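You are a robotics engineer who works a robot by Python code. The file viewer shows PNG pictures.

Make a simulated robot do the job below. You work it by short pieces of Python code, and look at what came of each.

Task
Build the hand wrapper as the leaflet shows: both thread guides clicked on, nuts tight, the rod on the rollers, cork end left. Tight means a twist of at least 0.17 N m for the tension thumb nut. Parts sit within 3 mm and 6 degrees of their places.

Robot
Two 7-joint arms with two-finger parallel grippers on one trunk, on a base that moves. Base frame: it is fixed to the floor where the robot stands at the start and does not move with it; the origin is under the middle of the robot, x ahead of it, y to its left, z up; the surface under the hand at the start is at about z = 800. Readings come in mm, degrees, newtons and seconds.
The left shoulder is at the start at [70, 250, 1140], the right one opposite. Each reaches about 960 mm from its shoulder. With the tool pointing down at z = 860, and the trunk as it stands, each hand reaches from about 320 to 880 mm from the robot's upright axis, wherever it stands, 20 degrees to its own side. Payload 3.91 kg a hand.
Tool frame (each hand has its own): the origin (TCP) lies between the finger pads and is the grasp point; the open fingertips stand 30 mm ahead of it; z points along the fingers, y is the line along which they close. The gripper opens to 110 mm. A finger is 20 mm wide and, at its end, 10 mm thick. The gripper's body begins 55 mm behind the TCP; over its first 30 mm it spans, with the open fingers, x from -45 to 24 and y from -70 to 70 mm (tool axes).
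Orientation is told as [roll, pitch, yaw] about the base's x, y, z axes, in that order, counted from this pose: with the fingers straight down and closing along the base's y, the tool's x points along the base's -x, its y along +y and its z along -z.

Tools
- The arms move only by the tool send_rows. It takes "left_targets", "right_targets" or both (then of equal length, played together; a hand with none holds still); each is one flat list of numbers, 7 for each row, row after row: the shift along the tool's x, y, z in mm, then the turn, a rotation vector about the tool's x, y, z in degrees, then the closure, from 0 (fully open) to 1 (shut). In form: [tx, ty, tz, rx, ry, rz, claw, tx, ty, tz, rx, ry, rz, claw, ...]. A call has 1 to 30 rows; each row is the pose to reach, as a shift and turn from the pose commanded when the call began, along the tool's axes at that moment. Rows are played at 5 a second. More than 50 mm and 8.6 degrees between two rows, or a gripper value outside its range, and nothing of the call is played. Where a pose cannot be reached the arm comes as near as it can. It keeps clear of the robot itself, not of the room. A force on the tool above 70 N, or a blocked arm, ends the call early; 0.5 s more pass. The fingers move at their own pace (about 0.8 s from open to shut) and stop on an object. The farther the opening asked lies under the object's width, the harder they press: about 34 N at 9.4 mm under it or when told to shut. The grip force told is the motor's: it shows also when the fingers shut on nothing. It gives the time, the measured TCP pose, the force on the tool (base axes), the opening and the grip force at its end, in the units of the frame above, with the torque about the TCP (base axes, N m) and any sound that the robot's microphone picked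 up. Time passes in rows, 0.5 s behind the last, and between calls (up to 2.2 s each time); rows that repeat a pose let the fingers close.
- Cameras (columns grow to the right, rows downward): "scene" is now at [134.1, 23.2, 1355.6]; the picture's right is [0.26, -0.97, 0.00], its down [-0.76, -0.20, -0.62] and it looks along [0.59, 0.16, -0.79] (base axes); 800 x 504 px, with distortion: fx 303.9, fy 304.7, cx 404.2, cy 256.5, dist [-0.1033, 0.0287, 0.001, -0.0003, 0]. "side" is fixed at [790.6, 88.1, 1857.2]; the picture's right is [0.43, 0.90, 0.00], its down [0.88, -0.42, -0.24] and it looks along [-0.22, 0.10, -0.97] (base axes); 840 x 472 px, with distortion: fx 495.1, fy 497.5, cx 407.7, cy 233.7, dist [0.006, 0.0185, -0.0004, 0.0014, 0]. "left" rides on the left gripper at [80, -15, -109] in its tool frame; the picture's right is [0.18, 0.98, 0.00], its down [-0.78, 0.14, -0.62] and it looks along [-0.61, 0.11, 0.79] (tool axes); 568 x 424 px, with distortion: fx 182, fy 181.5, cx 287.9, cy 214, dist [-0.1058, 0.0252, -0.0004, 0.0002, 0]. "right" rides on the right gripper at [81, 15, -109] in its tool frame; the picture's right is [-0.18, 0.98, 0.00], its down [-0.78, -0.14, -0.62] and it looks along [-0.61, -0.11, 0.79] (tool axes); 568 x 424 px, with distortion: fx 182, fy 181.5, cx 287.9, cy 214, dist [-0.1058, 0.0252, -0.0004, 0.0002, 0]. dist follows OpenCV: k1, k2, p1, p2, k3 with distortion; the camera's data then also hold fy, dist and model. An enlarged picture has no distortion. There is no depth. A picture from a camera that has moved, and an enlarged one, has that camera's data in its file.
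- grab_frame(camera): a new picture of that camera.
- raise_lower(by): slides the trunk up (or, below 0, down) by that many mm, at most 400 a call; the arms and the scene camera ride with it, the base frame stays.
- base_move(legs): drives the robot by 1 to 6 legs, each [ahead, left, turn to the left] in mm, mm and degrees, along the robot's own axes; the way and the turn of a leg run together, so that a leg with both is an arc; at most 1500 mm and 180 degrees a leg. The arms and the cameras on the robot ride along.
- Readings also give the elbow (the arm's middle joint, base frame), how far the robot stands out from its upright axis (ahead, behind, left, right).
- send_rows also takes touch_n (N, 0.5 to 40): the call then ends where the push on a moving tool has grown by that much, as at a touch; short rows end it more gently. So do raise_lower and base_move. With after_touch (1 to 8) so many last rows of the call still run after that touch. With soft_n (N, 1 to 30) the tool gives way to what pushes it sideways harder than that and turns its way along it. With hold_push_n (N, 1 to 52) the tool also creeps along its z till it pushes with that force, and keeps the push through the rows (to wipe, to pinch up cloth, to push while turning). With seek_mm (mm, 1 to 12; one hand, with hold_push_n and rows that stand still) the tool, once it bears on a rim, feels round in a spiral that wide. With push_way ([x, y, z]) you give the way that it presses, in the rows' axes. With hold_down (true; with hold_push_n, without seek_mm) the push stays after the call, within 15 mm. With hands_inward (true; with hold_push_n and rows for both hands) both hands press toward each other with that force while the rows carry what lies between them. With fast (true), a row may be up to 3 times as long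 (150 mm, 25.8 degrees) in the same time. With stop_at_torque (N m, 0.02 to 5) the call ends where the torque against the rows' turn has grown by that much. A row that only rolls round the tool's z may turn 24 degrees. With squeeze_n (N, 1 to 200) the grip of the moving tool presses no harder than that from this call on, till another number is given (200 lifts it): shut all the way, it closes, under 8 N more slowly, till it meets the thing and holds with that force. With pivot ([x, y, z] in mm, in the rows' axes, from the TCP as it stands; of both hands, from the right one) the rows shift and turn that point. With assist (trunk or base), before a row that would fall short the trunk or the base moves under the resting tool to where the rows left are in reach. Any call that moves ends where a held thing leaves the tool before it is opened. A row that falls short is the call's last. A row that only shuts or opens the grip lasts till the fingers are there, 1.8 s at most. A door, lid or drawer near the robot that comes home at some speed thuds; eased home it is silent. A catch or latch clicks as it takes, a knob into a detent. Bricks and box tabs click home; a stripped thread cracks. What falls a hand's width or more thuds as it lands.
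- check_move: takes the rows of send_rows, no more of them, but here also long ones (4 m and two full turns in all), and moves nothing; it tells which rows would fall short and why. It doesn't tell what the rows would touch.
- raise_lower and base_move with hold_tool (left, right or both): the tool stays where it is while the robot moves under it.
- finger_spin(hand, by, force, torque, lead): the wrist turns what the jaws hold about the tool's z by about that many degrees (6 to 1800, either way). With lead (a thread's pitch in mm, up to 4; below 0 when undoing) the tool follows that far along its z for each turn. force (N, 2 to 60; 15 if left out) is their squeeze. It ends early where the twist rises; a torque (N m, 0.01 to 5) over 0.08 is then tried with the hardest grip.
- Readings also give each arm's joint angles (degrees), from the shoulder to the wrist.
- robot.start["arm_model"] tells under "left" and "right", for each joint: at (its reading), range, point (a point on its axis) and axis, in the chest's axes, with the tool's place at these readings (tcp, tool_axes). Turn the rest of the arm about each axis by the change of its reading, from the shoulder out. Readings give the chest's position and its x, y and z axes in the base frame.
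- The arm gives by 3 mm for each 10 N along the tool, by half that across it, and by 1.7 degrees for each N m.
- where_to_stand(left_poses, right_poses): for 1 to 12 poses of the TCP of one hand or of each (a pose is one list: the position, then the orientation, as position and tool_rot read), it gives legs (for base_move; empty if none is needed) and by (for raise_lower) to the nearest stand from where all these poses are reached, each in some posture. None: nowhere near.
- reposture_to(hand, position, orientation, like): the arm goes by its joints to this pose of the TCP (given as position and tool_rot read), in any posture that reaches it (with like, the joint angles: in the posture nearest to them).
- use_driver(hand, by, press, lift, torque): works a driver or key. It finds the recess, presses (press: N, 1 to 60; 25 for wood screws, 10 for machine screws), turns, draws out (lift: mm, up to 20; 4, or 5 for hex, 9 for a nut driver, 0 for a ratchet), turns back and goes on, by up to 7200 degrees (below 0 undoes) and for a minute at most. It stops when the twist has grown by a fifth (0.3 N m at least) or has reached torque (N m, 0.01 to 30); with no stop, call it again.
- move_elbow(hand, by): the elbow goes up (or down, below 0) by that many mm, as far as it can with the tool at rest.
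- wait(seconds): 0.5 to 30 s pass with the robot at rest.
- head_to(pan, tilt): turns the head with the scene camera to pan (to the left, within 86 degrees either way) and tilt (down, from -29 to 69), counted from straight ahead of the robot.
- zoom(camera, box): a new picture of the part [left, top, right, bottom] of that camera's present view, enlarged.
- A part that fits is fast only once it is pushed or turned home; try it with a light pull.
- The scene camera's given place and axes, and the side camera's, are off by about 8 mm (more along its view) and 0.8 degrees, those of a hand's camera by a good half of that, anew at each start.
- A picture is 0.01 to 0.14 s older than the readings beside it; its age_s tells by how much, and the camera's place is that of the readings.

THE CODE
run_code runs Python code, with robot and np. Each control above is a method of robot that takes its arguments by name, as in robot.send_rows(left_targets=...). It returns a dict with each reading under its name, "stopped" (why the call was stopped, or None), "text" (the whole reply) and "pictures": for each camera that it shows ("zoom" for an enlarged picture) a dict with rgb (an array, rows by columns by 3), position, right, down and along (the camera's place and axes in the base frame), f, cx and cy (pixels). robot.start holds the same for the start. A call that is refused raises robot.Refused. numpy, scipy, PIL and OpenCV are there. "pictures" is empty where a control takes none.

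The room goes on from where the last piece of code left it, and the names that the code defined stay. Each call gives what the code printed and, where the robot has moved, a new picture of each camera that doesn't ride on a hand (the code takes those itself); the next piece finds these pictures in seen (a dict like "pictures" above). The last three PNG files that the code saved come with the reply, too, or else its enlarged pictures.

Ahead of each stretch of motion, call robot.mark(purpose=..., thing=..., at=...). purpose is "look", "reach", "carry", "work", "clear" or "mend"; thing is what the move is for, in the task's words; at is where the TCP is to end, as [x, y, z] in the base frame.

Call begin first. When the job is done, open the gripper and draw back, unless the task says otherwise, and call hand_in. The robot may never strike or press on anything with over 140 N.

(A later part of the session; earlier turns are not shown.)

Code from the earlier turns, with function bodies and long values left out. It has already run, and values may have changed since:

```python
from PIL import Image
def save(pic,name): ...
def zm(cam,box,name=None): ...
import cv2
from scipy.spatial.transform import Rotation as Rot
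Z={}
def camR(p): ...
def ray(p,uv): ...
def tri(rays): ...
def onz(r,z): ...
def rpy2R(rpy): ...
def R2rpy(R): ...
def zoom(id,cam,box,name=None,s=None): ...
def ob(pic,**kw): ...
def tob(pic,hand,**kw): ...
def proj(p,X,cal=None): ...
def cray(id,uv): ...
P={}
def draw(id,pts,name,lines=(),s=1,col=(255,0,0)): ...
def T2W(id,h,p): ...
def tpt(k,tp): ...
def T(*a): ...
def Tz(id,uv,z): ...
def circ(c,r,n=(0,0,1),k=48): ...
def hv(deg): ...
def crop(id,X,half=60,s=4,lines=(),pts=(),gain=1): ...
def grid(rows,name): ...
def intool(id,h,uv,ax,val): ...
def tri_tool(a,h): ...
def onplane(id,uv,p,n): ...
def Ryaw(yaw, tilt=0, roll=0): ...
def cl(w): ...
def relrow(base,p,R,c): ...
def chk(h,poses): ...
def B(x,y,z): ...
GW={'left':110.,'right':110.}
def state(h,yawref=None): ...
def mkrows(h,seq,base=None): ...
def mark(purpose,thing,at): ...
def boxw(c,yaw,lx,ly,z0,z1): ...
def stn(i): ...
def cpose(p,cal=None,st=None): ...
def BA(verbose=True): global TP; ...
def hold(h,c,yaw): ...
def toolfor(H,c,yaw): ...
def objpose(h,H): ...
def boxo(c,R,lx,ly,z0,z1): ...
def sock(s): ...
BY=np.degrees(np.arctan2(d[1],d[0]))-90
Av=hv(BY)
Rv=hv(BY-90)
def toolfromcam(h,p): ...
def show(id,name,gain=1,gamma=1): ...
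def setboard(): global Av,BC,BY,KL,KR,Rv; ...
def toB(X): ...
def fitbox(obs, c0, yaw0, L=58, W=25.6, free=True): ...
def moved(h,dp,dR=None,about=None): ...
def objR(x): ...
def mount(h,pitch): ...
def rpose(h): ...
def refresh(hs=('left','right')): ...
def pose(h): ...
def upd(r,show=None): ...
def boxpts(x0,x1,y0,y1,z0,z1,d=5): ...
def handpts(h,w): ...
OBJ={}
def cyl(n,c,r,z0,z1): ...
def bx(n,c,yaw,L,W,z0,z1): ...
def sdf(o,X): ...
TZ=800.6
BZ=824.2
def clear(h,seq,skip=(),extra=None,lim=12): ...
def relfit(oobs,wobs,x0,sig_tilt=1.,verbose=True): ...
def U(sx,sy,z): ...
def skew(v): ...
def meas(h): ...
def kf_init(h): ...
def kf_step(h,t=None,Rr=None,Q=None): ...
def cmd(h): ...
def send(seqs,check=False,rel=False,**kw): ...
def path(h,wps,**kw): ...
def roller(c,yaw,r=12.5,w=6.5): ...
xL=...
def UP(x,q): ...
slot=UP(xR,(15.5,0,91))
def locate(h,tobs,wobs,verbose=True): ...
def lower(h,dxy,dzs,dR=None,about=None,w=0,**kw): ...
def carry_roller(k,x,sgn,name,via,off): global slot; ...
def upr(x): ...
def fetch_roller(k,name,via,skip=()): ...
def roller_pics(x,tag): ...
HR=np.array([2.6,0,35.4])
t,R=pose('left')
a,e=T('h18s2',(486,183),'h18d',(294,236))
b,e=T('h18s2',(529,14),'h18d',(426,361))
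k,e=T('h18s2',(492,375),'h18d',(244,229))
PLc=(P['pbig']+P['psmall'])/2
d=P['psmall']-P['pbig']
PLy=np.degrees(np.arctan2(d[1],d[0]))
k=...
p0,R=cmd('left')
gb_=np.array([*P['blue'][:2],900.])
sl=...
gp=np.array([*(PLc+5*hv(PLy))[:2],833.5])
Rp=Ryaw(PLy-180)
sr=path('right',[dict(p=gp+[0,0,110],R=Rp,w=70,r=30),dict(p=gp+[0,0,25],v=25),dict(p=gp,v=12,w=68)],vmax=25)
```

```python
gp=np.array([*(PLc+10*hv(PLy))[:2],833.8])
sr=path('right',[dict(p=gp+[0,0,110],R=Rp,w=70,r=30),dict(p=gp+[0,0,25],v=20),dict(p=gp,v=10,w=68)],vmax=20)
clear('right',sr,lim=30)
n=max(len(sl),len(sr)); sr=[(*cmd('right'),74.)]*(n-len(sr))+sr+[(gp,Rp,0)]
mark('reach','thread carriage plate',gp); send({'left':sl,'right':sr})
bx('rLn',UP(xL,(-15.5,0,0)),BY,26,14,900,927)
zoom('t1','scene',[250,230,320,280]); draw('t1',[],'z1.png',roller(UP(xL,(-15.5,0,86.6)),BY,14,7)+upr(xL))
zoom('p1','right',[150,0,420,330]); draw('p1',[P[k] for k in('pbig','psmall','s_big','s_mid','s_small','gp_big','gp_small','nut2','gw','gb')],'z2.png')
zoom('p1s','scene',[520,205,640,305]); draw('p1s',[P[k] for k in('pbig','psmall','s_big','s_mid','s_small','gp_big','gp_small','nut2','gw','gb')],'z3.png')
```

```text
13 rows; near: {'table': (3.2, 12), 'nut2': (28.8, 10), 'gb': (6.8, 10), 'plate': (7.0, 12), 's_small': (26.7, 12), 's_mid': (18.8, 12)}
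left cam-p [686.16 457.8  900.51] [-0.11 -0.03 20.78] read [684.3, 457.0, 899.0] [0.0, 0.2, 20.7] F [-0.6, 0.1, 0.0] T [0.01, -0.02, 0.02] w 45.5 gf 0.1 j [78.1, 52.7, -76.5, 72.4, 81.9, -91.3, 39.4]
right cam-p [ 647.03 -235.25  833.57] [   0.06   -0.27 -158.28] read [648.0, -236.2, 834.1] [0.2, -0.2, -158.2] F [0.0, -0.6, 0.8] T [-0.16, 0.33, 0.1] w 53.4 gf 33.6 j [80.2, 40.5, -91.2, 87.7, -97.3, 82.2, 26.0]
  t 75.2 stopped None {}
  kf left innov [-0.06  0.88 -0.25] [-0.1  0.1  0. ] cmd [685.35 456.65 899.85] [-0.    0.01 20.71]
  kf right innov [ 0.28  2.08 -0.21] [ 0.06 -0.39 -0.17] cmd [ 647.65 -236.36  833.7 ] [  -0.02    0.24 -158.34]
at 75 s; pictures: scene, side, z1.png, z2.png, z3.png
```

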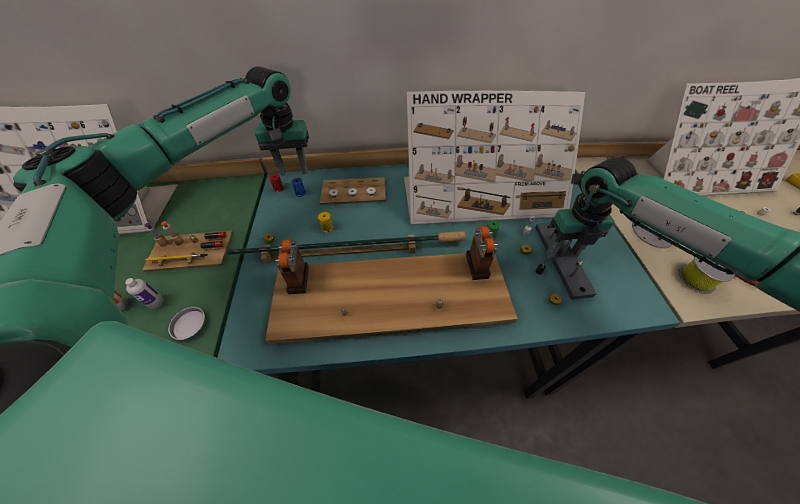

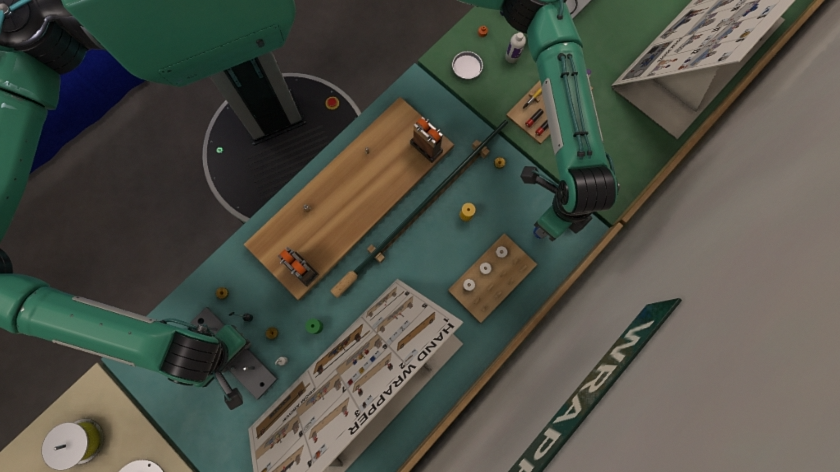

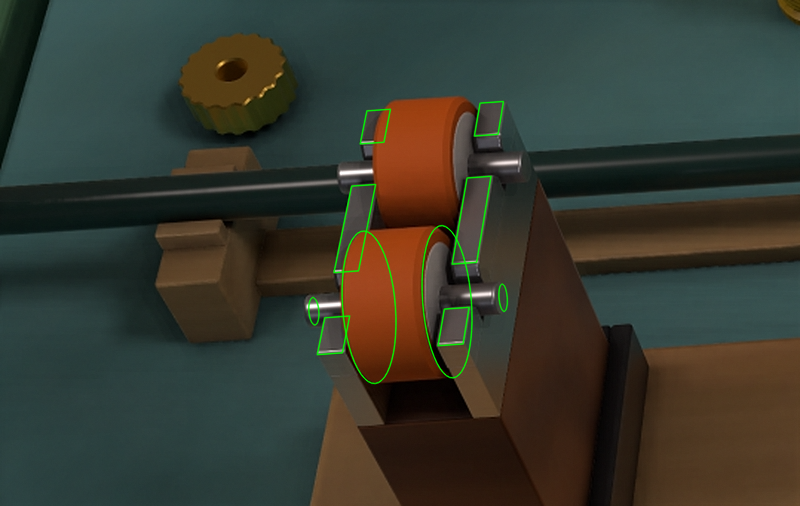

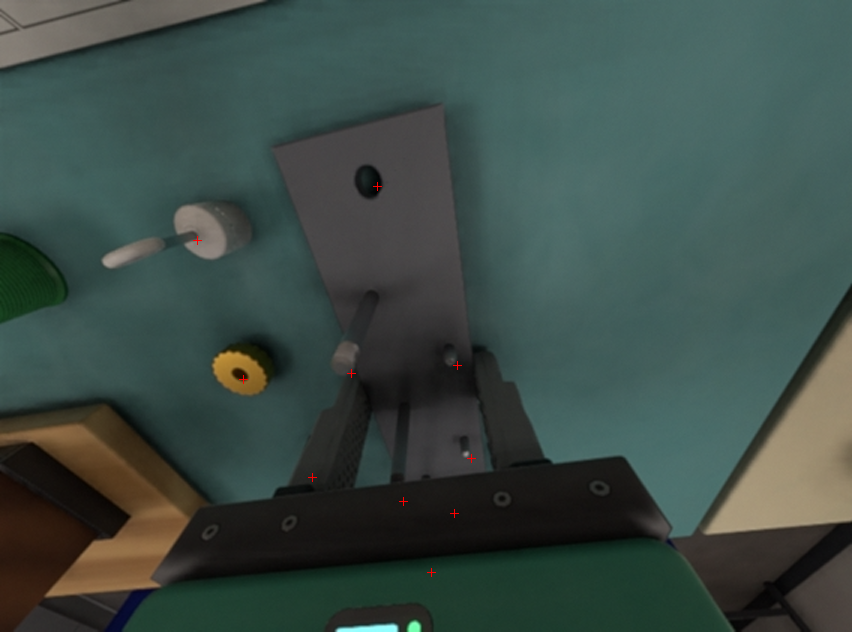

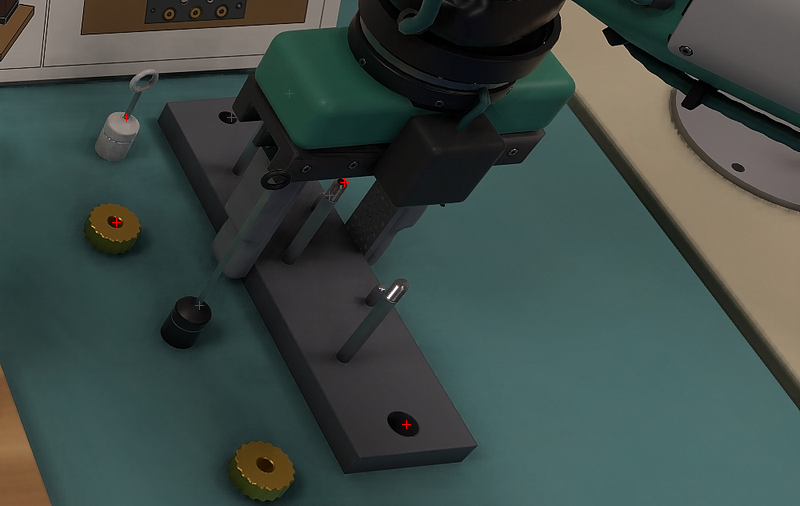

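```python
zoom('n1','scene',[330,298,360,322]);zoom('n2','scene',[425,292,455,316]);zoom('n3','side',[352,141,382,163]);zoom('n4','side',[292,197,322,219])
def sheet(ids,name,gain=1.4,gamma=.8,s=.6):
    ims=[cv2.resize(np.clip(255*((np.asarray(Z[i]['rgb']).astype(float)*gain/255).clip(0,1))**gamma,0,255).astype(np.uint8),None,fx=s,fy=s,interpolation=cv2.INTER_AREA) for i in ids]
    Image.fromarray(np.hstack(ims)).save(name)
grid([[crop(i,P[k],80,3,[circ(P[k],rr),circ([*P[k][:2],BZ],rr+1.2)],gain=1.5) for i in ids] for k,rr,ids in(('pinL',3,('n1','n3')),('pinR',4.5,('n2','n4')))],'z1.png')
print(Z['n1']['f'],Z['n3']['f'])
zoom('p1b','right',[215,45,335,245]); show('p1b','z2.png',1.6,.7)
```

```text
4308.0 7753.4
at 75 s; pictures: z1.png, z2.png
```

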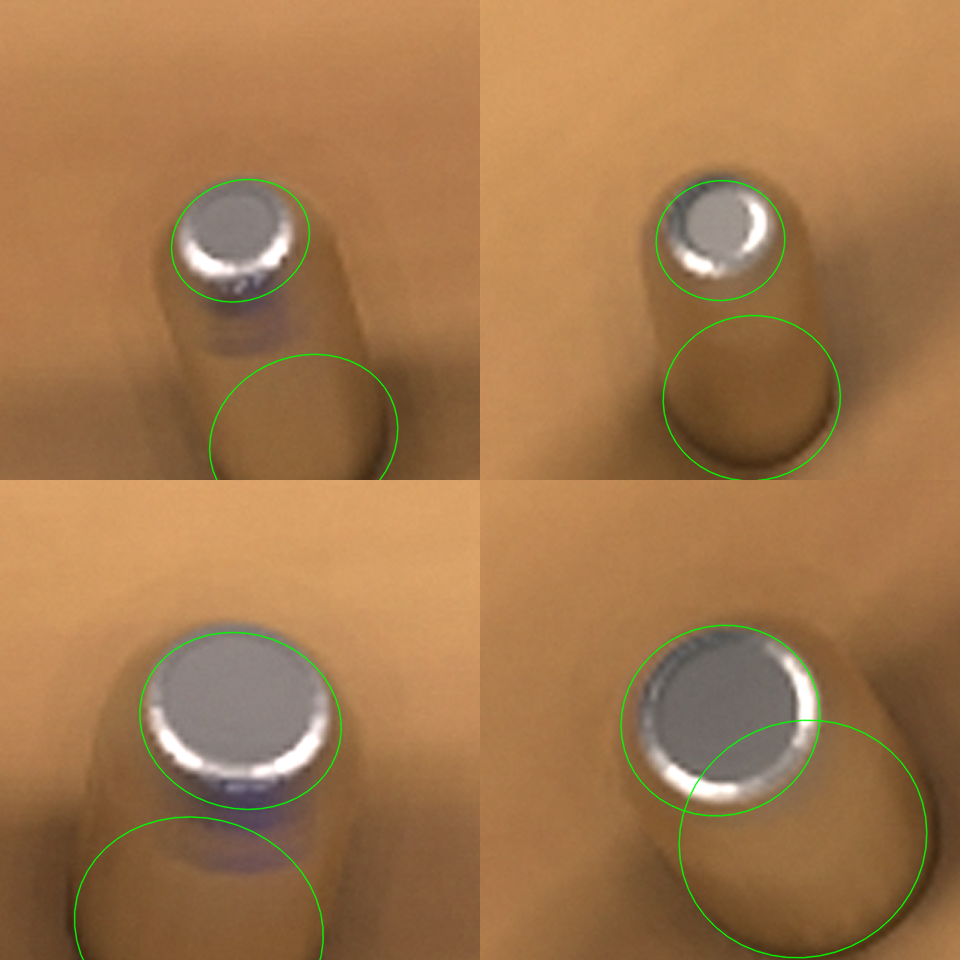

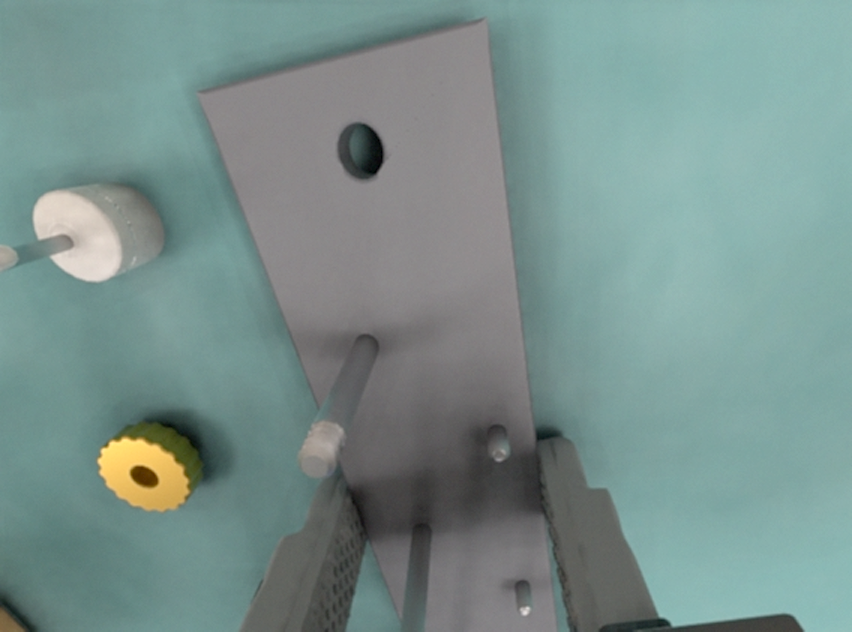

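```python
def fromcrop(i,X,uv,half=80,s=3): return proj(Z[i],X)+(np.array(uv,float)-half*s)/s
pL=T('n1',fromcrop('n1',P['pinL'],(236,226)),'n3',fromcrop('n3',P['pinL'],(240,224))); pR=T('n2',fromcrop('n2',P['pinR'],(238,220)),'n4',fromcrop('n4',P['pinR'],(247,232)))
print(toB(pL[0]),pL[1],toB(pR[0]),pR[1]); pinL,pinR=pL[0],pR[0]; d=pinL-pinR; PY=np.degrees(np.arctan2(d[1],d[0])); PC=(pinL+pinR)/2; print(PY,np.linalg.norm(d))
cyl('pinL',pinL,4,BZ,844);cyl('pinR',pinR,6,BZ,844)
for k in('plate','s_small','s_mid','s_big'): OBJ.pop(k)
Rpl=Rot.from_euler('z',PLy,degrees=True).as_matrix()
PLOC={k:(P[k]-PLc)@Rpl for k in('pbig','psmall','s_small','s_mid','s_big','gp_big','gp_small')}
for k,v in PLOC.items(): print(k,v)
t,R=pose('right')
hs=intool('p1b','right',(360,151),2,t[2]-814.7); print('small hole in tool',hs)
HP=(np.array([hs[0]-92,0,hs[2]]),Ryaw(180).T); print(HP[0])
p,R=toolfor(HP,[PC[0],PC[1],844+4+14],PY); p0,Rn=cmd('right'); print(p,R2rpy(R))
s=path('right',[dict(p=p0+[0,0,25],R=Ryaw(PLy-180),v=22),dict(p=p0+[0,0,95],R=Ryaw(PLy-180)),dict(p=p0+[0,0,160],r=60),dict(p=p+[0,0,110],R=R,r=70),dict(p=p,v=28)],vmax=40)
PLPTS=boxpts(HP[0][0]-106,HP[0][0]+106,-27,27,HP[0][2],HP[0][2]+14,4)
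d=clear('right',s,extra=PLPTS,skip=['table'],lim=40); r=send({'right':s},check=True)
```

```text
[-91.77 -42.04 844.3 ] [0.1, 0.1] [ 92.03 -42.05 844.46] [0.1, 0.1]
110.70204332237374 183.79990909267988
pbig [-92.    -0.     0.04]
psmall [92.   -0.   -0.04]
s_small [55.87 10.15 55.08]
s_mid [ 0.5   9.67 55.1 ]
s_big [-55.82   9.63  55.15]
gp_big [-27.92 -17.1   11.51]
gp_small [ 27.97 -17.    11.49]
small hole in tool [82.91 -0.33 18.87]
[-9.09  0.   18.87]
[393.33 112.31 880.87] [  0.    0.  -69.3]
21 rows; near: {'leaflet': (24.1, 0), 'board': (23.8, 20), 'nut3': (27.5, 0), 'gb': (6.2, 0), 'gw': (23.6, 0), 'rRf': (32.3, 10), 'rRn': (32.1, 11), 'pinL': (4.0, 20), 'pinR': (4.0, 20)}
21 rows: every row is in reach
at 75 s; pictures: scene, side
```

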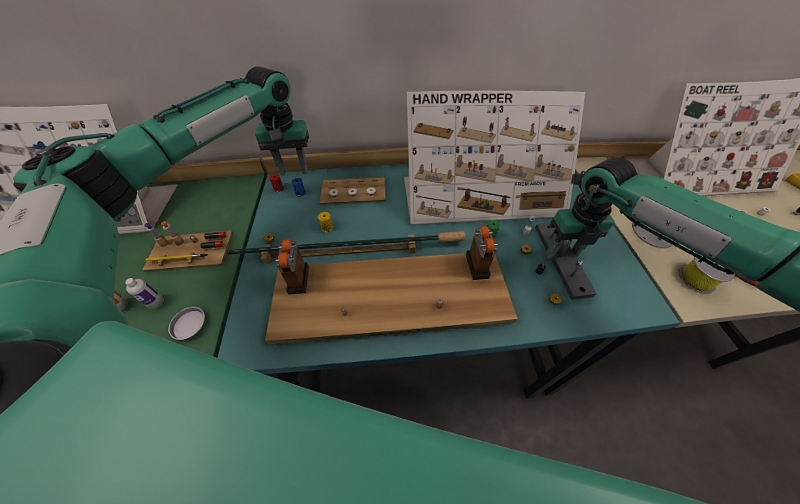

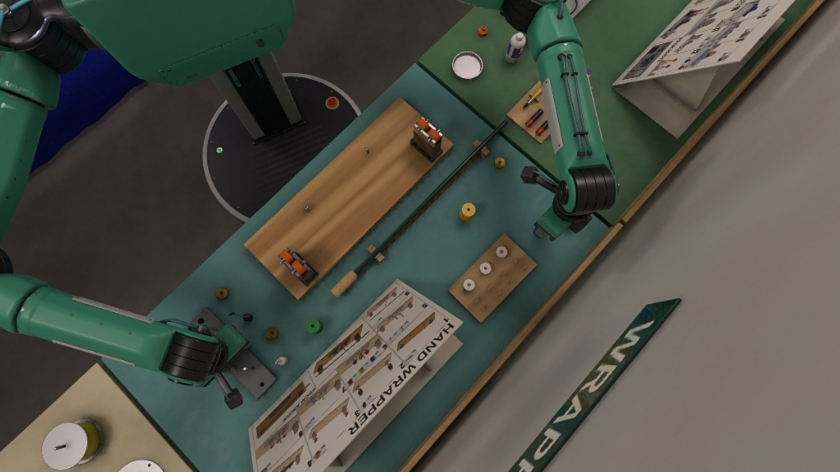

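```python
mark('carry','thread carriage plate',p); send({'right':s})
zoom('p2','right',[215,45,335,245]); show('p2','z1.png',1.6,.7)
zoom('p2s','scene',[318,255,468,335]); show('p2s','z2.png',1.6,.7)
zoom('p2d','side',[280,125,400,235]); show('p2d','z3.png',1.6,.7)
```

```text
right cam-p [390.44 111.07 881.56] [ -0.46  -0.31 -69.56] read [393.8, 112.5, 881.8] [-0.4, -0.2, -69.5] F [-0.4, 0.6, -3.1] T [0.02, 0.04, 0.0] w 53.4 gf 33.8 j [84.2, 2.9, -94.6, 108.0, -96.9, 87.4, -5.0]
  t 79.9 stopped None {}
  kf right innov [-1.15 -0.61  1.74] [-0.42  0.24 -0.24] cmd [392.77 112.   881.81] [ -0.17   0.02 -69.27]
at 80 s; pictures: scene, side, z1.png, z2.png, z3.png
```

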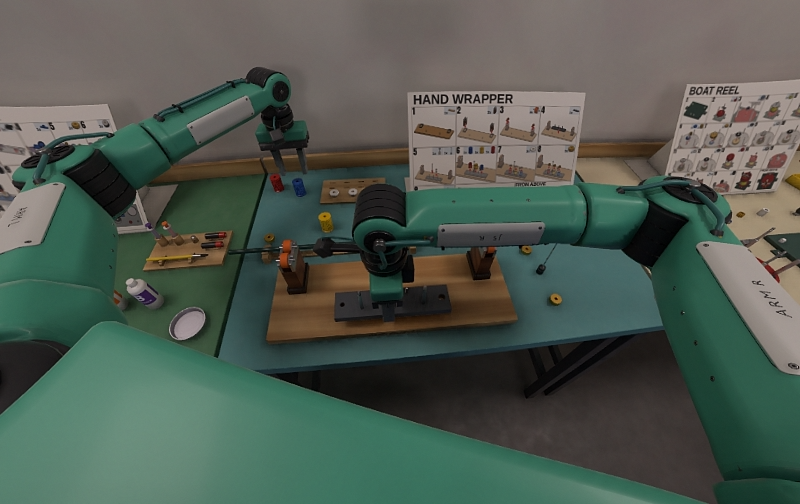

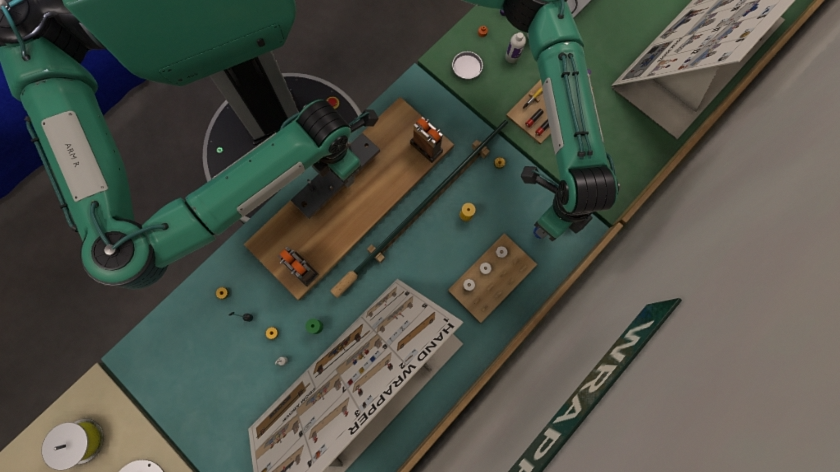

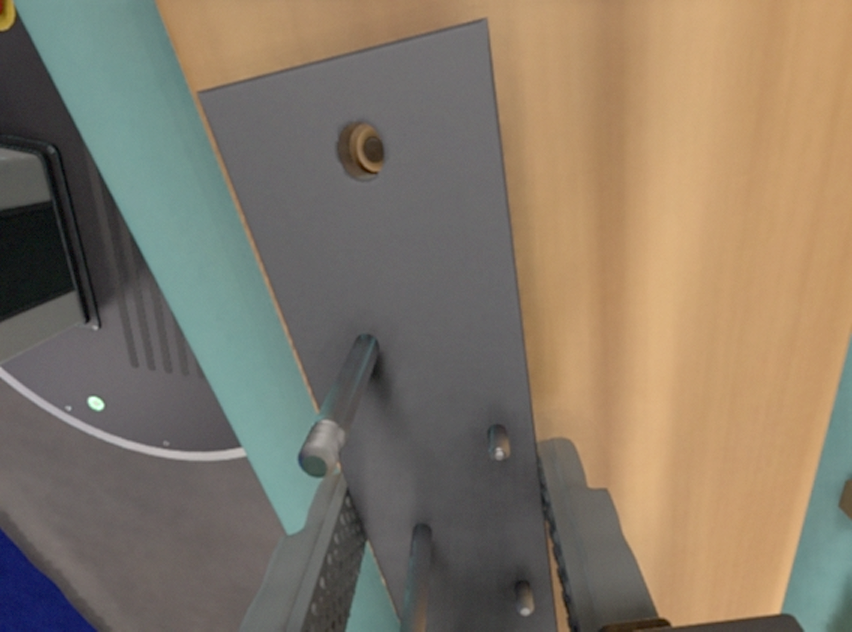

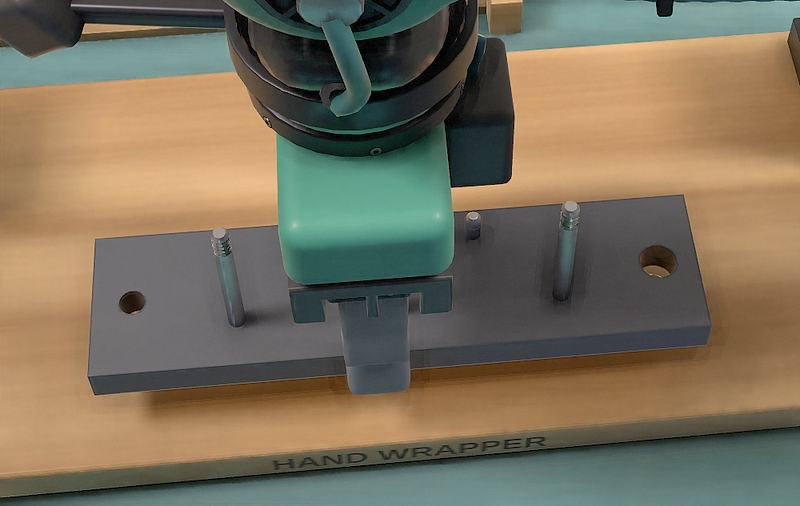

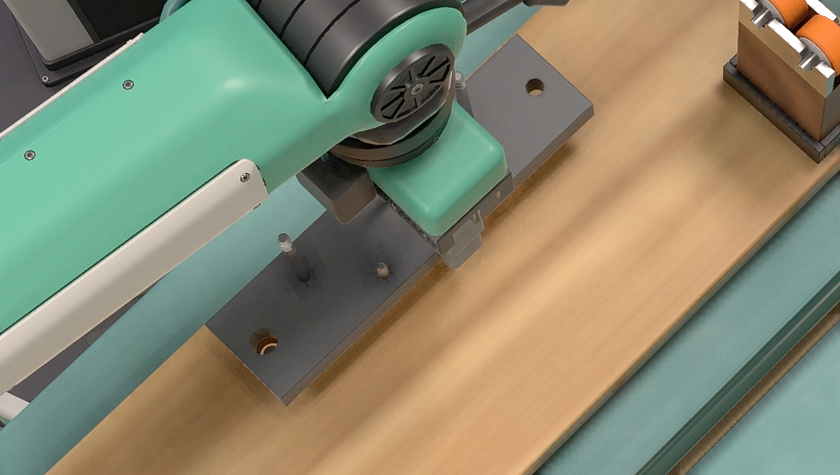

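```python
zoom('q1','scene',[325,285,365,317]);zoom('q2','scene',[420,280,460,312]);zoom('q3','side',[345,132,385,162]);zoom('q4','side',[285,190,325,220])
t,R=pose('right'); c,Ro=objpose('right',HP); HS=c+Ro@PLOC['psmall']; HB=c+Ro@PLOC['pbig']; print(toB(HS),toB(HB))
grid([[crop(i,X,80,3,[circ(X,rr)],[pin],gain=2.2) for i in ids] for X,rr,pin,ids in((HS,4.6,pinL,('q1','q3')),(HB,6.6,pinR,('q2','q4')))],'z1.png')
```

```text
[-91.64 -44.95 862.21] [ 92.35 -45.81 863.28]
at 80 s; pictures: z1.png
```

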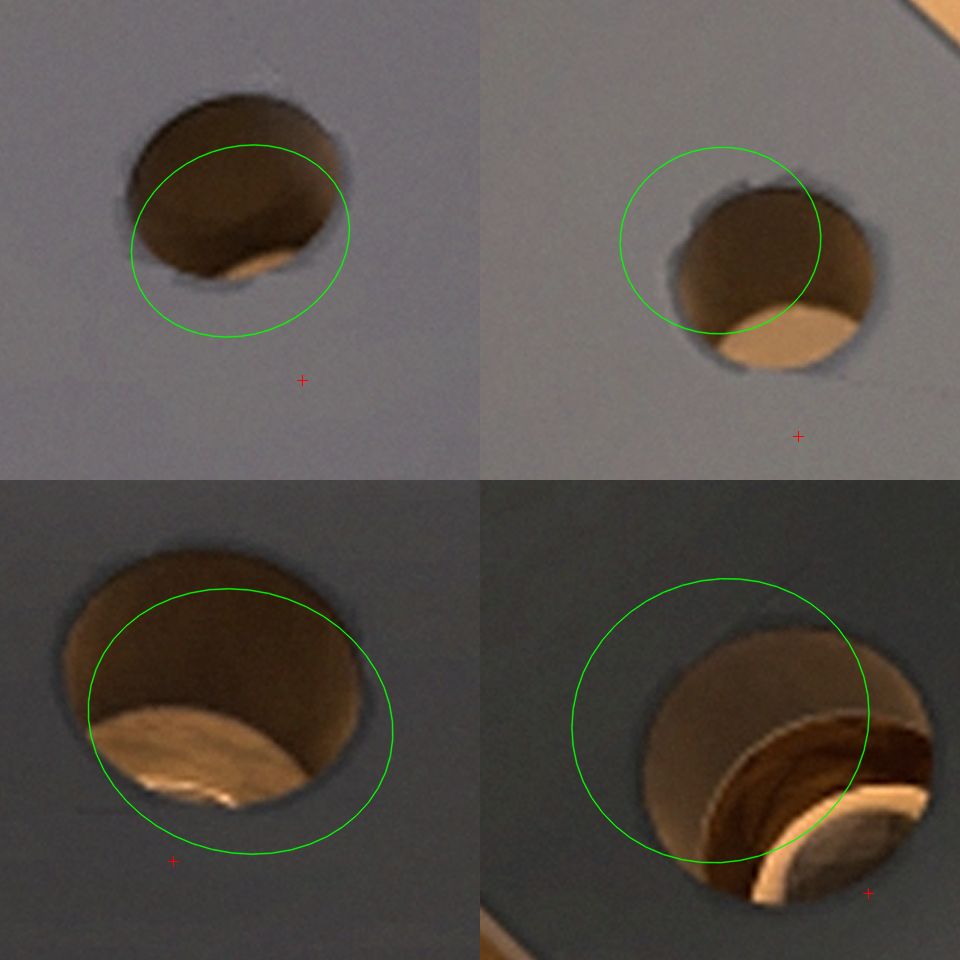

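```python
hS=T('q1',fromcrop('q1',HS,(236,186)),'q3',fromcrop('q3',HS,(296,277))); hB=T('q2',fromcrop('q2',HB,(213,196)),'q4',fromcrop('q4',HB,(309,286)))
print(toB(hS[0]),hS[1],toB(hB[0]),hB[1]); print(toB(pinL),toB(pinR))
# hand camera: pin top and hole in the tool frame
zh=intool('p2','right',(360,151),2,18.9); zp=intool('p2','right',(372,150),2,18.9+hS[0][2]-pinL[2]); print(zh,zp, 'pin-hole in board', ((R@(zp-zh))@Rv,(R@(zp-zh))@Av))
print('studs',toB(T('p2s',(570,206),'p2d',(283,238))[0]))
```

```text
[-92.11 -42.   861.7 ] [0.1, 0.1] [ 91.73 -42.64 861.78] [0.1, 0.1]
[-91.77 -42.04 844.3 ] [ 92.03 -42.05 844.46]
[82.91 -0.34 18.9 ] [82.68 -0.54 36.29] pin-hole in board (np.float64(0.3186705719177003), np.float64(-0.3391212372913781))
studs [ 55.5  -51.89 917.77]
at 80 s; pictures: none, as the robot has not moved
```

```python
mid=(hS[0]+hB[0])/2
mark('carry','thread carriage plate',pose('right')[0]-[0,0,23.5])
lower('right',.3*Rv+.15*Av,(1.5,4,7,11,15,19,22,24,25.5,27,28.5),Rot.from_euler('z',.18,degrees=True).as_matrix(),mid,touch_n=9)
zoom('p3','right',[215,45,335,245]); show('p3','z1.png',1.6,.7)
zoom('p3s','scene',[318,265,468,345]); show('p3s','z2.png',1.6,.7)
```

```text
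right cam-p [392.17 111.76 856.68] [ -0.48  -0.32 -69.1 ] read [393.0, 111.8, 857.1] [-0.5, -0.3, -69.1] F [1.2, -2.7, -1.8] T [0.03, -0.01, -0.04] w 53.4 gf 34.0 j [82.5, 2.8, -96.6, 107.1, -99.1, 85.9, -5.8]
  t 82.7 stopped stopped in row 11 (right hand): the force on the tool changed by as much as was asked; the commanded pose now lies on the row's line, as far along as the tool got {}
  kf right innov [-0.66  0.23  4.12] [-0.47  0.2   0.06] cmd [392.79 111.93 857.39] [ -0.27  -0.05 -69.08]
  went down 24.9
at 83 s; pictures: scene, side, z1.png, z2.png
```

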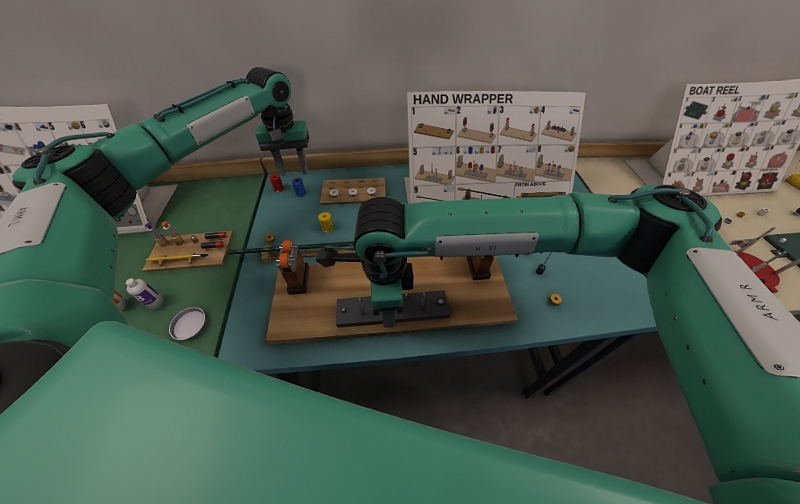

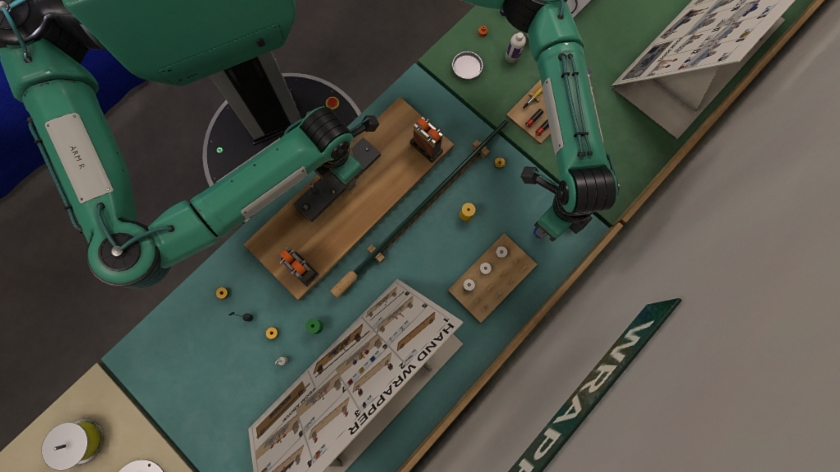

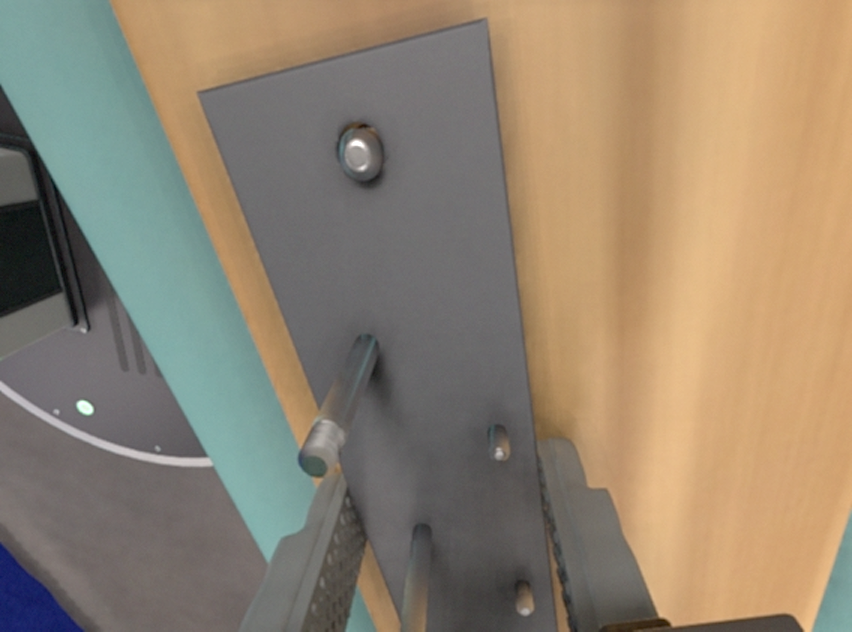

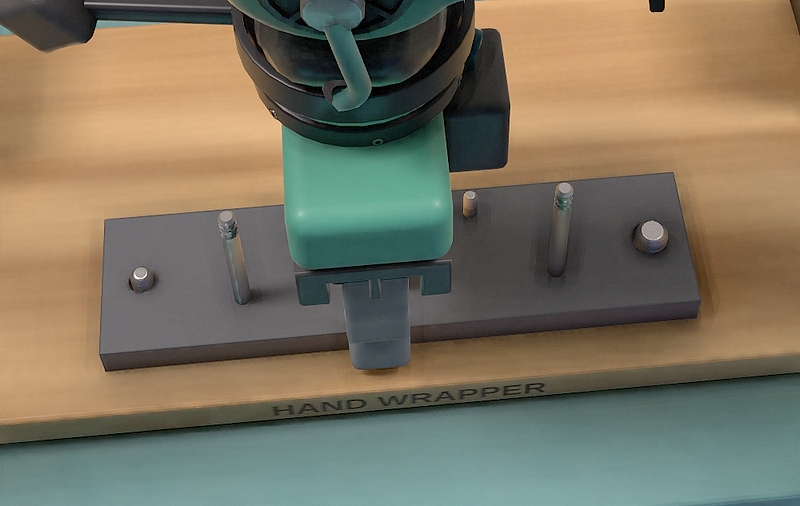

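```python
gwr=T('Gs',(258,70),'Gd',(526,393),'Gr',(567,587))[0]; gbr=T('Gs',(449,216),'Gd',(251,112),'Gr',(165,302))[0]; print(gwr,P['gw'],gbr,P['gb'])
GWc=(gwr+P['gw'])/2; GBc=(gbr+P['gb'])/2
bx('plate',PC,BY,54,212,BZ,838.3)
for j,x in enumerate((-56,0,56)): cyl('st%d'%j,B(x,-52,0),3,BZ,893.5)
p0,R=cmd('right'); g=np.array([GWc[0],GWc[1],836.5]); Rg=Ryaw(-59); GW['right']=68
s=[(p0,R,68)]+path('right',[dict(p=p0+[0,0,25],R=R,v=22),dict(p=p0+[0,0,125],r=50),dict(p=g+[0,0,150],R=Rg,w=34,r=60),dict(p=g+[0,0,62],v=32)])
d=clear('right',s,lim=40); r=send({'right':s},check=True)
if d>1 and 'every row' in r['text']:
    mark('reach','white thread guide',s[-1][0]); send({'right':s})
    zoom('g1','right',[215,105,335,215]); draw('g1',[P['gw'],P['nut2']],'z1.png',[circ(gwr,6.2,hv(31)),circ([*GWc[:2],TZ],8),circ([*GWc[:2],821],8)])
    zoom('ps','scene',[325,270,460,335]); show('ps','z2.png',1.5,.75)
    zoom('pd','side',[285,135,390,225]); show('pd','z3.png',1.5,.75)
```

```text
[ 698.29 -152.7   850.69] [ 698.25 -152.48  824.62] [ 586.58 -185.04  910.38] [ 585.88 -185.43  825.63]
19 rows; near: {'table': (26.1, 0), 'board': (2.5, 0), 'gw': (13.1, 18), 'U2': (36.9, 10), 'rRf': (28.0, 10), 'rRn': (27.6, 10), 'plate': (5.6, 2), 'st0': (27.3, 0), 'st1': (18.5, 4), 'st2': (30.0, 0)}
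19 rows: every row is in reach
right cam-p [ 698.98 -152.2   898.86] [  0.16   0.07 -59.09] read [699.8, -152.0, 898.6] [0.0, 0.1, -59.2] F [-0.5, 0.1, 0.5] T [0.03, -0.01, 0.03] w 34.0 gf 0.1 j [84.7, 27.4, -87.9, 75.7, -94.6, 88.1, -72.6]
  t 87.1 stopped None {}
  kf right innov [1.2  0.47 0.08] [ 0.06 -0.01 -0.2 ] cmd [ 698.55 -152.48  898.53] [  0.01   0.   -59.  ]
at 87 s; pictures: scene, side, z1.png, z2.png, z3.png
```

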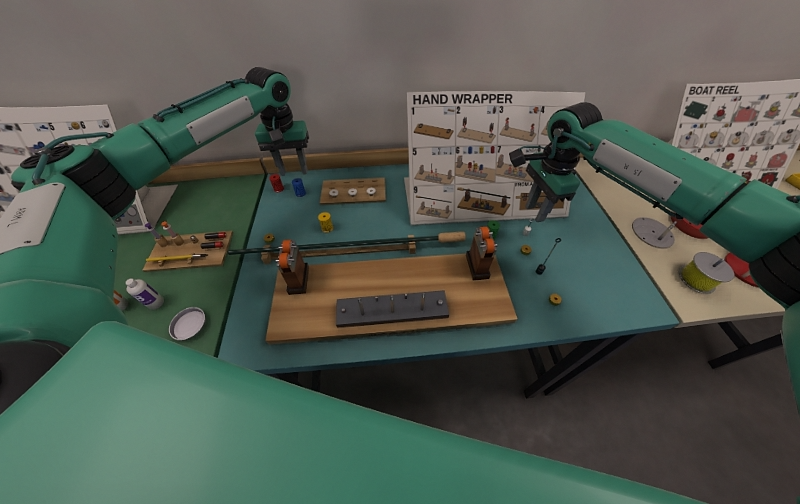

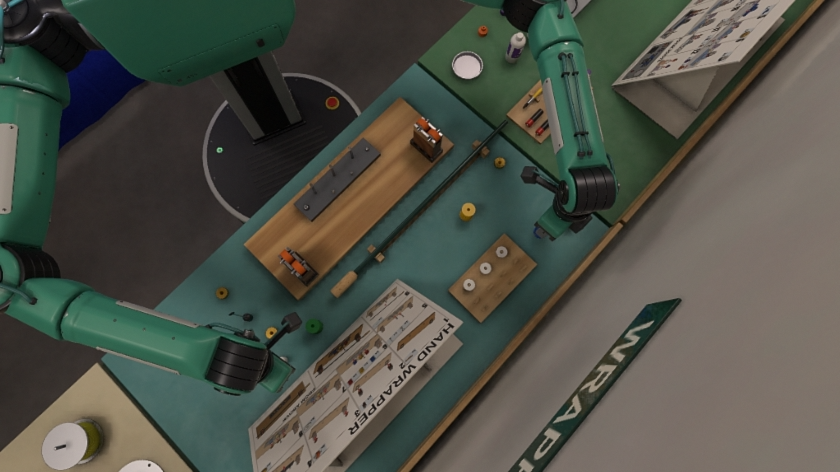

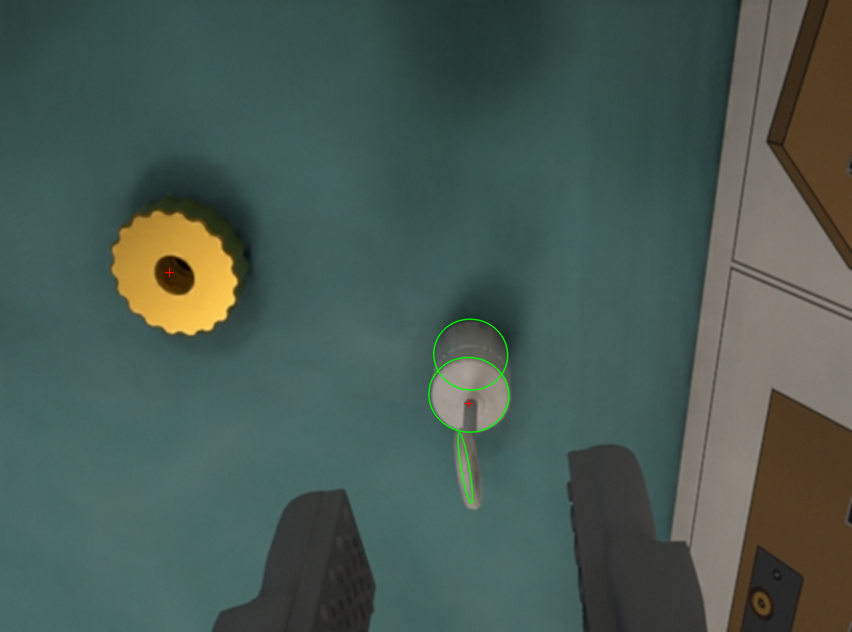

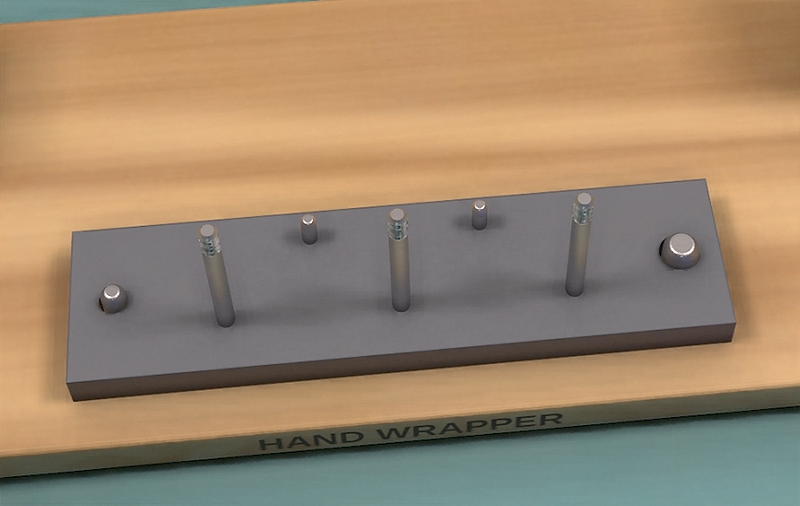

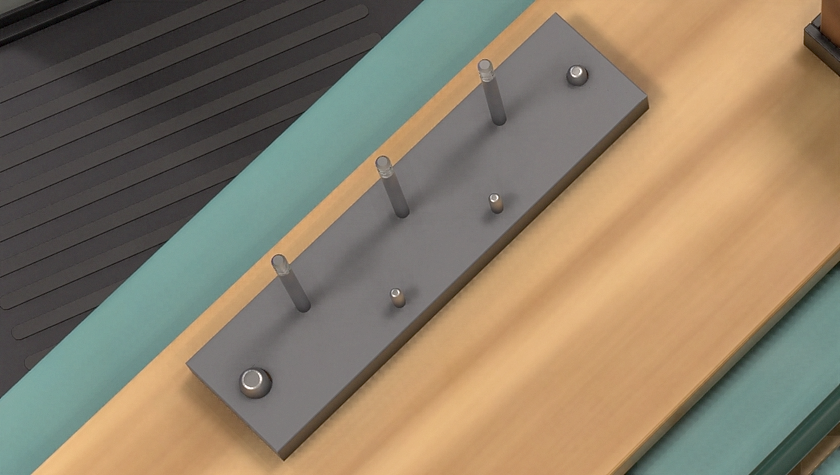

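```python
PF={}
for n,a,b in [('sL',(207,230),(485,64)),('sM',(397,213),(382,161)),('sR',(584,199),(278,260)),('gL',(308,218),(494,197)),('gR',(479,204),(395,292)),('pinL',(112,291),(576,71)),('pinR',(682,243),(252,379)),('c_fl',(73,232),(649,96)),('c_fr',(706,179),(282,449)),('c_nl',(66,383),(555,13)),('c_nr',(736,322),(186,364))]:
    x,e=T('ps',a,'pd',b); PF[n]=x; print(n,toB(x),e)
zoom('th','scene',[382,290,402,304]); show('th','z2.png',1.8,.75)
g=np.array([GWc[0],GWc[1],836.5])
s=path('right',[dict(p=g+[0,0,25],R=Rg,v=22),dict(p=g,w=28,v=14)])+[(g,Rg,0)]
mark('reach','white thread guide',g); send({'right':s})
zoom('g2','right',[235,150,335,240]); draw('g2',[P['gw']],'z1.png',[circ(gwr,6.2,hv(31)),circ([*GWc[:2],TZ],8),circ([*GWc[:2],821],8)])
```

```text
sL [-56.44 -51.89 894.28] [0.4, 0.4]
sM [ -0.29 -51.65 894.77] [0.2, 0.2]
sR [ 55.59 -51.58 894.02] [0.2, 0.2]
gL [-28.34 -24.95 850.83] [0.2, 0.2]
gR [ 27.44 -24.79 850.63] [0.0, 0.0]
pinL [-91.73 -42.1  844.44] [0.2, 0.2]
pinR [ 91.99 -41.83 844.55] [0.1, 0.1]
c_fl [-106.48  -15.03  837.25] [0.4, 0.4]
c_fr [104.38 -14.51 838.19] [1.3, 1.3]
c_nl [-105.98  -69.27  837.66] [0.1, 0.1]
c_nr [105.67 -68.07 837.79] [0.1, 0.1]
right cam-p [ 697.04 -155.47  835.71] [  0.14  -0.25 -58.95] read [698.5, -153.7, 835.4] [0.2, -0.1, -59.0] F [-0.2, -0.1, -0.1] T [0.0, 0.0, 0.04] w 14.8 gf 33.9 j [80.2, 26.8, -89.7, 74.0, -97.7, 83.3, -73.4]
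  t 89.3 stopped None {}
  kf right innov [-0.47 -1.98 -0.91] [-0.06 -0.24 -0.04] cmd [ 698.14 -153.06  836.22] [  0.01  -0.01 -59.03]
at 89 s; pictures: scene, side, z2.png, z1.png
```

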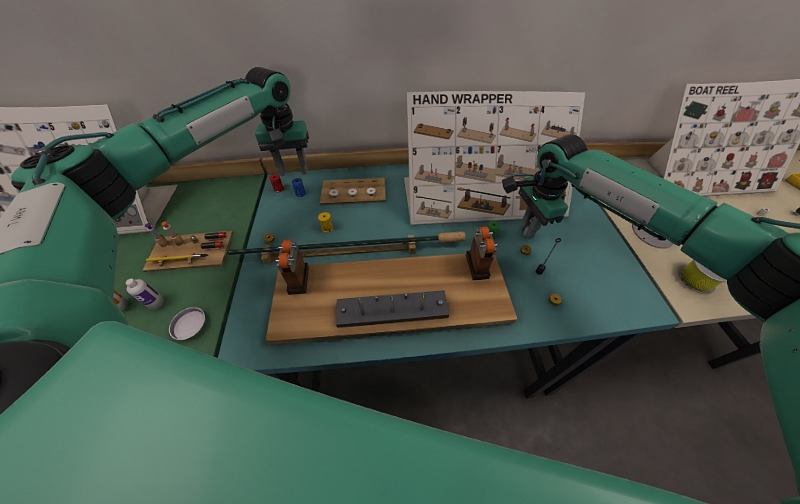

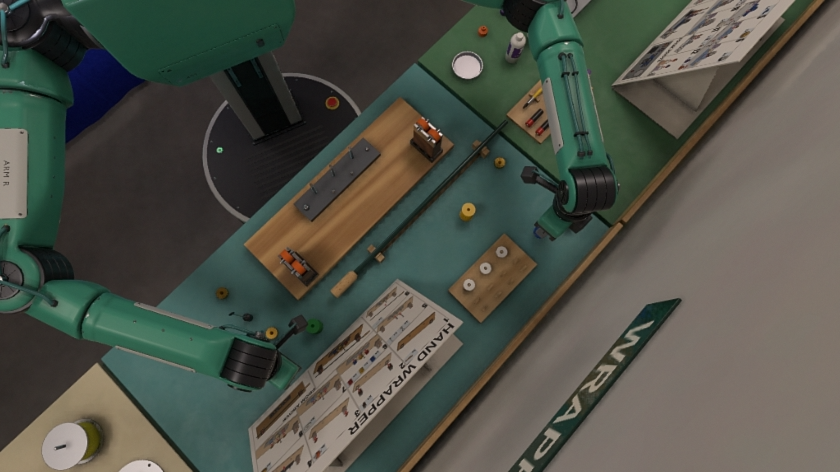

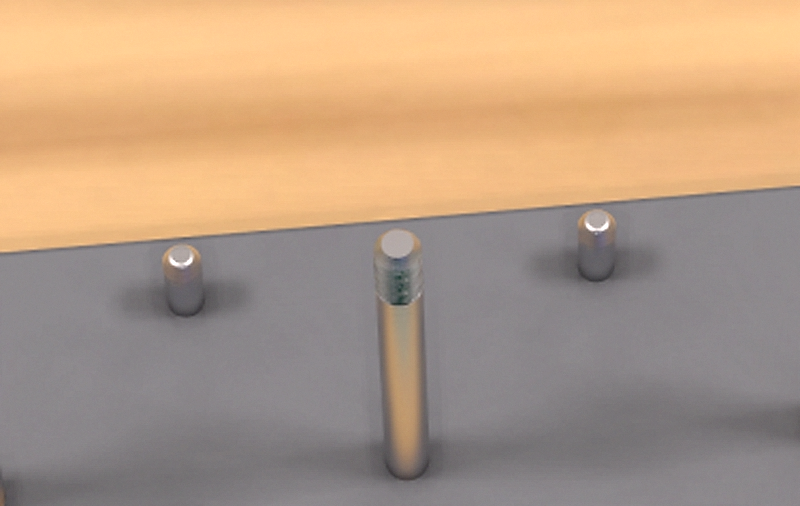

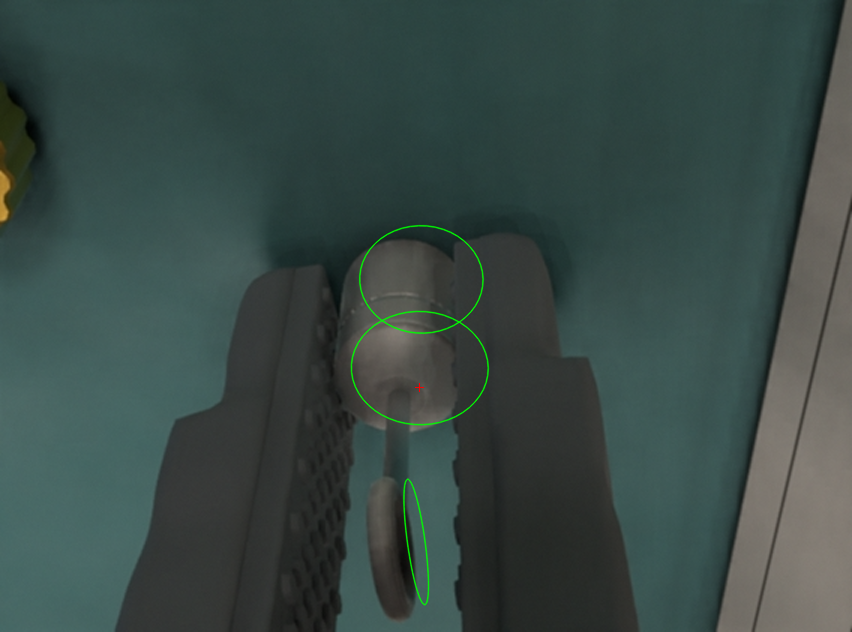

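```python
t,R=pose('right')
a=intool('g2','right',(400,388),2,t[2]-824.6); b=intool('g2','right',(391,548),2,t[2]-850.7); c_=intool('g2','right',(402,239),2,t[2]-TZ-1.5); print(a,b,c_)
HG=np.array([(a[0]+b[0])/2,0,t[2]-TZ]); print(HG)
del OBJ['gw']
Rq=Ryaw(BY-90); p=PF['gR']+[0,0,4.5]-Rq@HG; p0,Rn=cmd('right')
s=path('right',[dict(p=p0+[0,0,25],R=Rn,v=25),dict(p=p0+[0,0,160],r=70),dict(p=p+[0,0,110],R=Rq,r=70),dict(p=p,v=28)])
GPTS=boxpts(-8,8,-8,8,12,HG[2],4)
d=clear('right',s,extra=GPTS,skip=['table'],lim=30); r=send({'right':s},check=True)
def platepts(): return [PF[k] for k in PF]
if d>1 and 'every row' in r['text']:
    mark('carry','white thread guide',p); send({'right':s})
    t,R=pose('right'); c=t+R@HG; print(toB(c))
    zoom('g3','right',[215,100,355,240]); draw('g3',platepts(),'z1.png',[circ(c,8)])
    zoom('g3s','scene',[360,262,450,326]); draw('g3s',platepts(),'z2.png',[circ(c,8)])
    zoom('g3d','side',[285,150,375,222]); draw('g3d',platepts(),'z3.png',[circ(c,8)])
```

```text
[ 2.17  0.34 11.11] [  1.24  -0.08 -14.99] [ 9.13  1.45 33.61]
[ 1.71  0.   35.11]
18 rows; near: {'plate': (16.8, 17), 'st1': (20.0, 17), 'st2': (18.1, 16)}
18 rows: every row is in reach
right cam-p [422.46  83.05 889.2 ] [  0.07  -0.08 -69.11] read [423.4, 83.0, 889.5] [0.2, -0.1, -69.2] F [-0.1, 0.2, -0.1] T [-0.01, 0.03, 0.01] w 14.8 gf 34.1 j [84.6, 8.0, -92.9, 108.3, -96.6, 88.2, -10.2]
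  t 93.2 stopped None {}
  kf right innov [-0.    0.24 -0.86] [-0.02 -0.21  0.12] cmd [422.92  82.78 889.92] [  0.03  -0.02 -69.29]
[ 27.05 -25.1  854.08]
at 93 s; pictures: scene, side, z1.png, z2.png, z3.png
```

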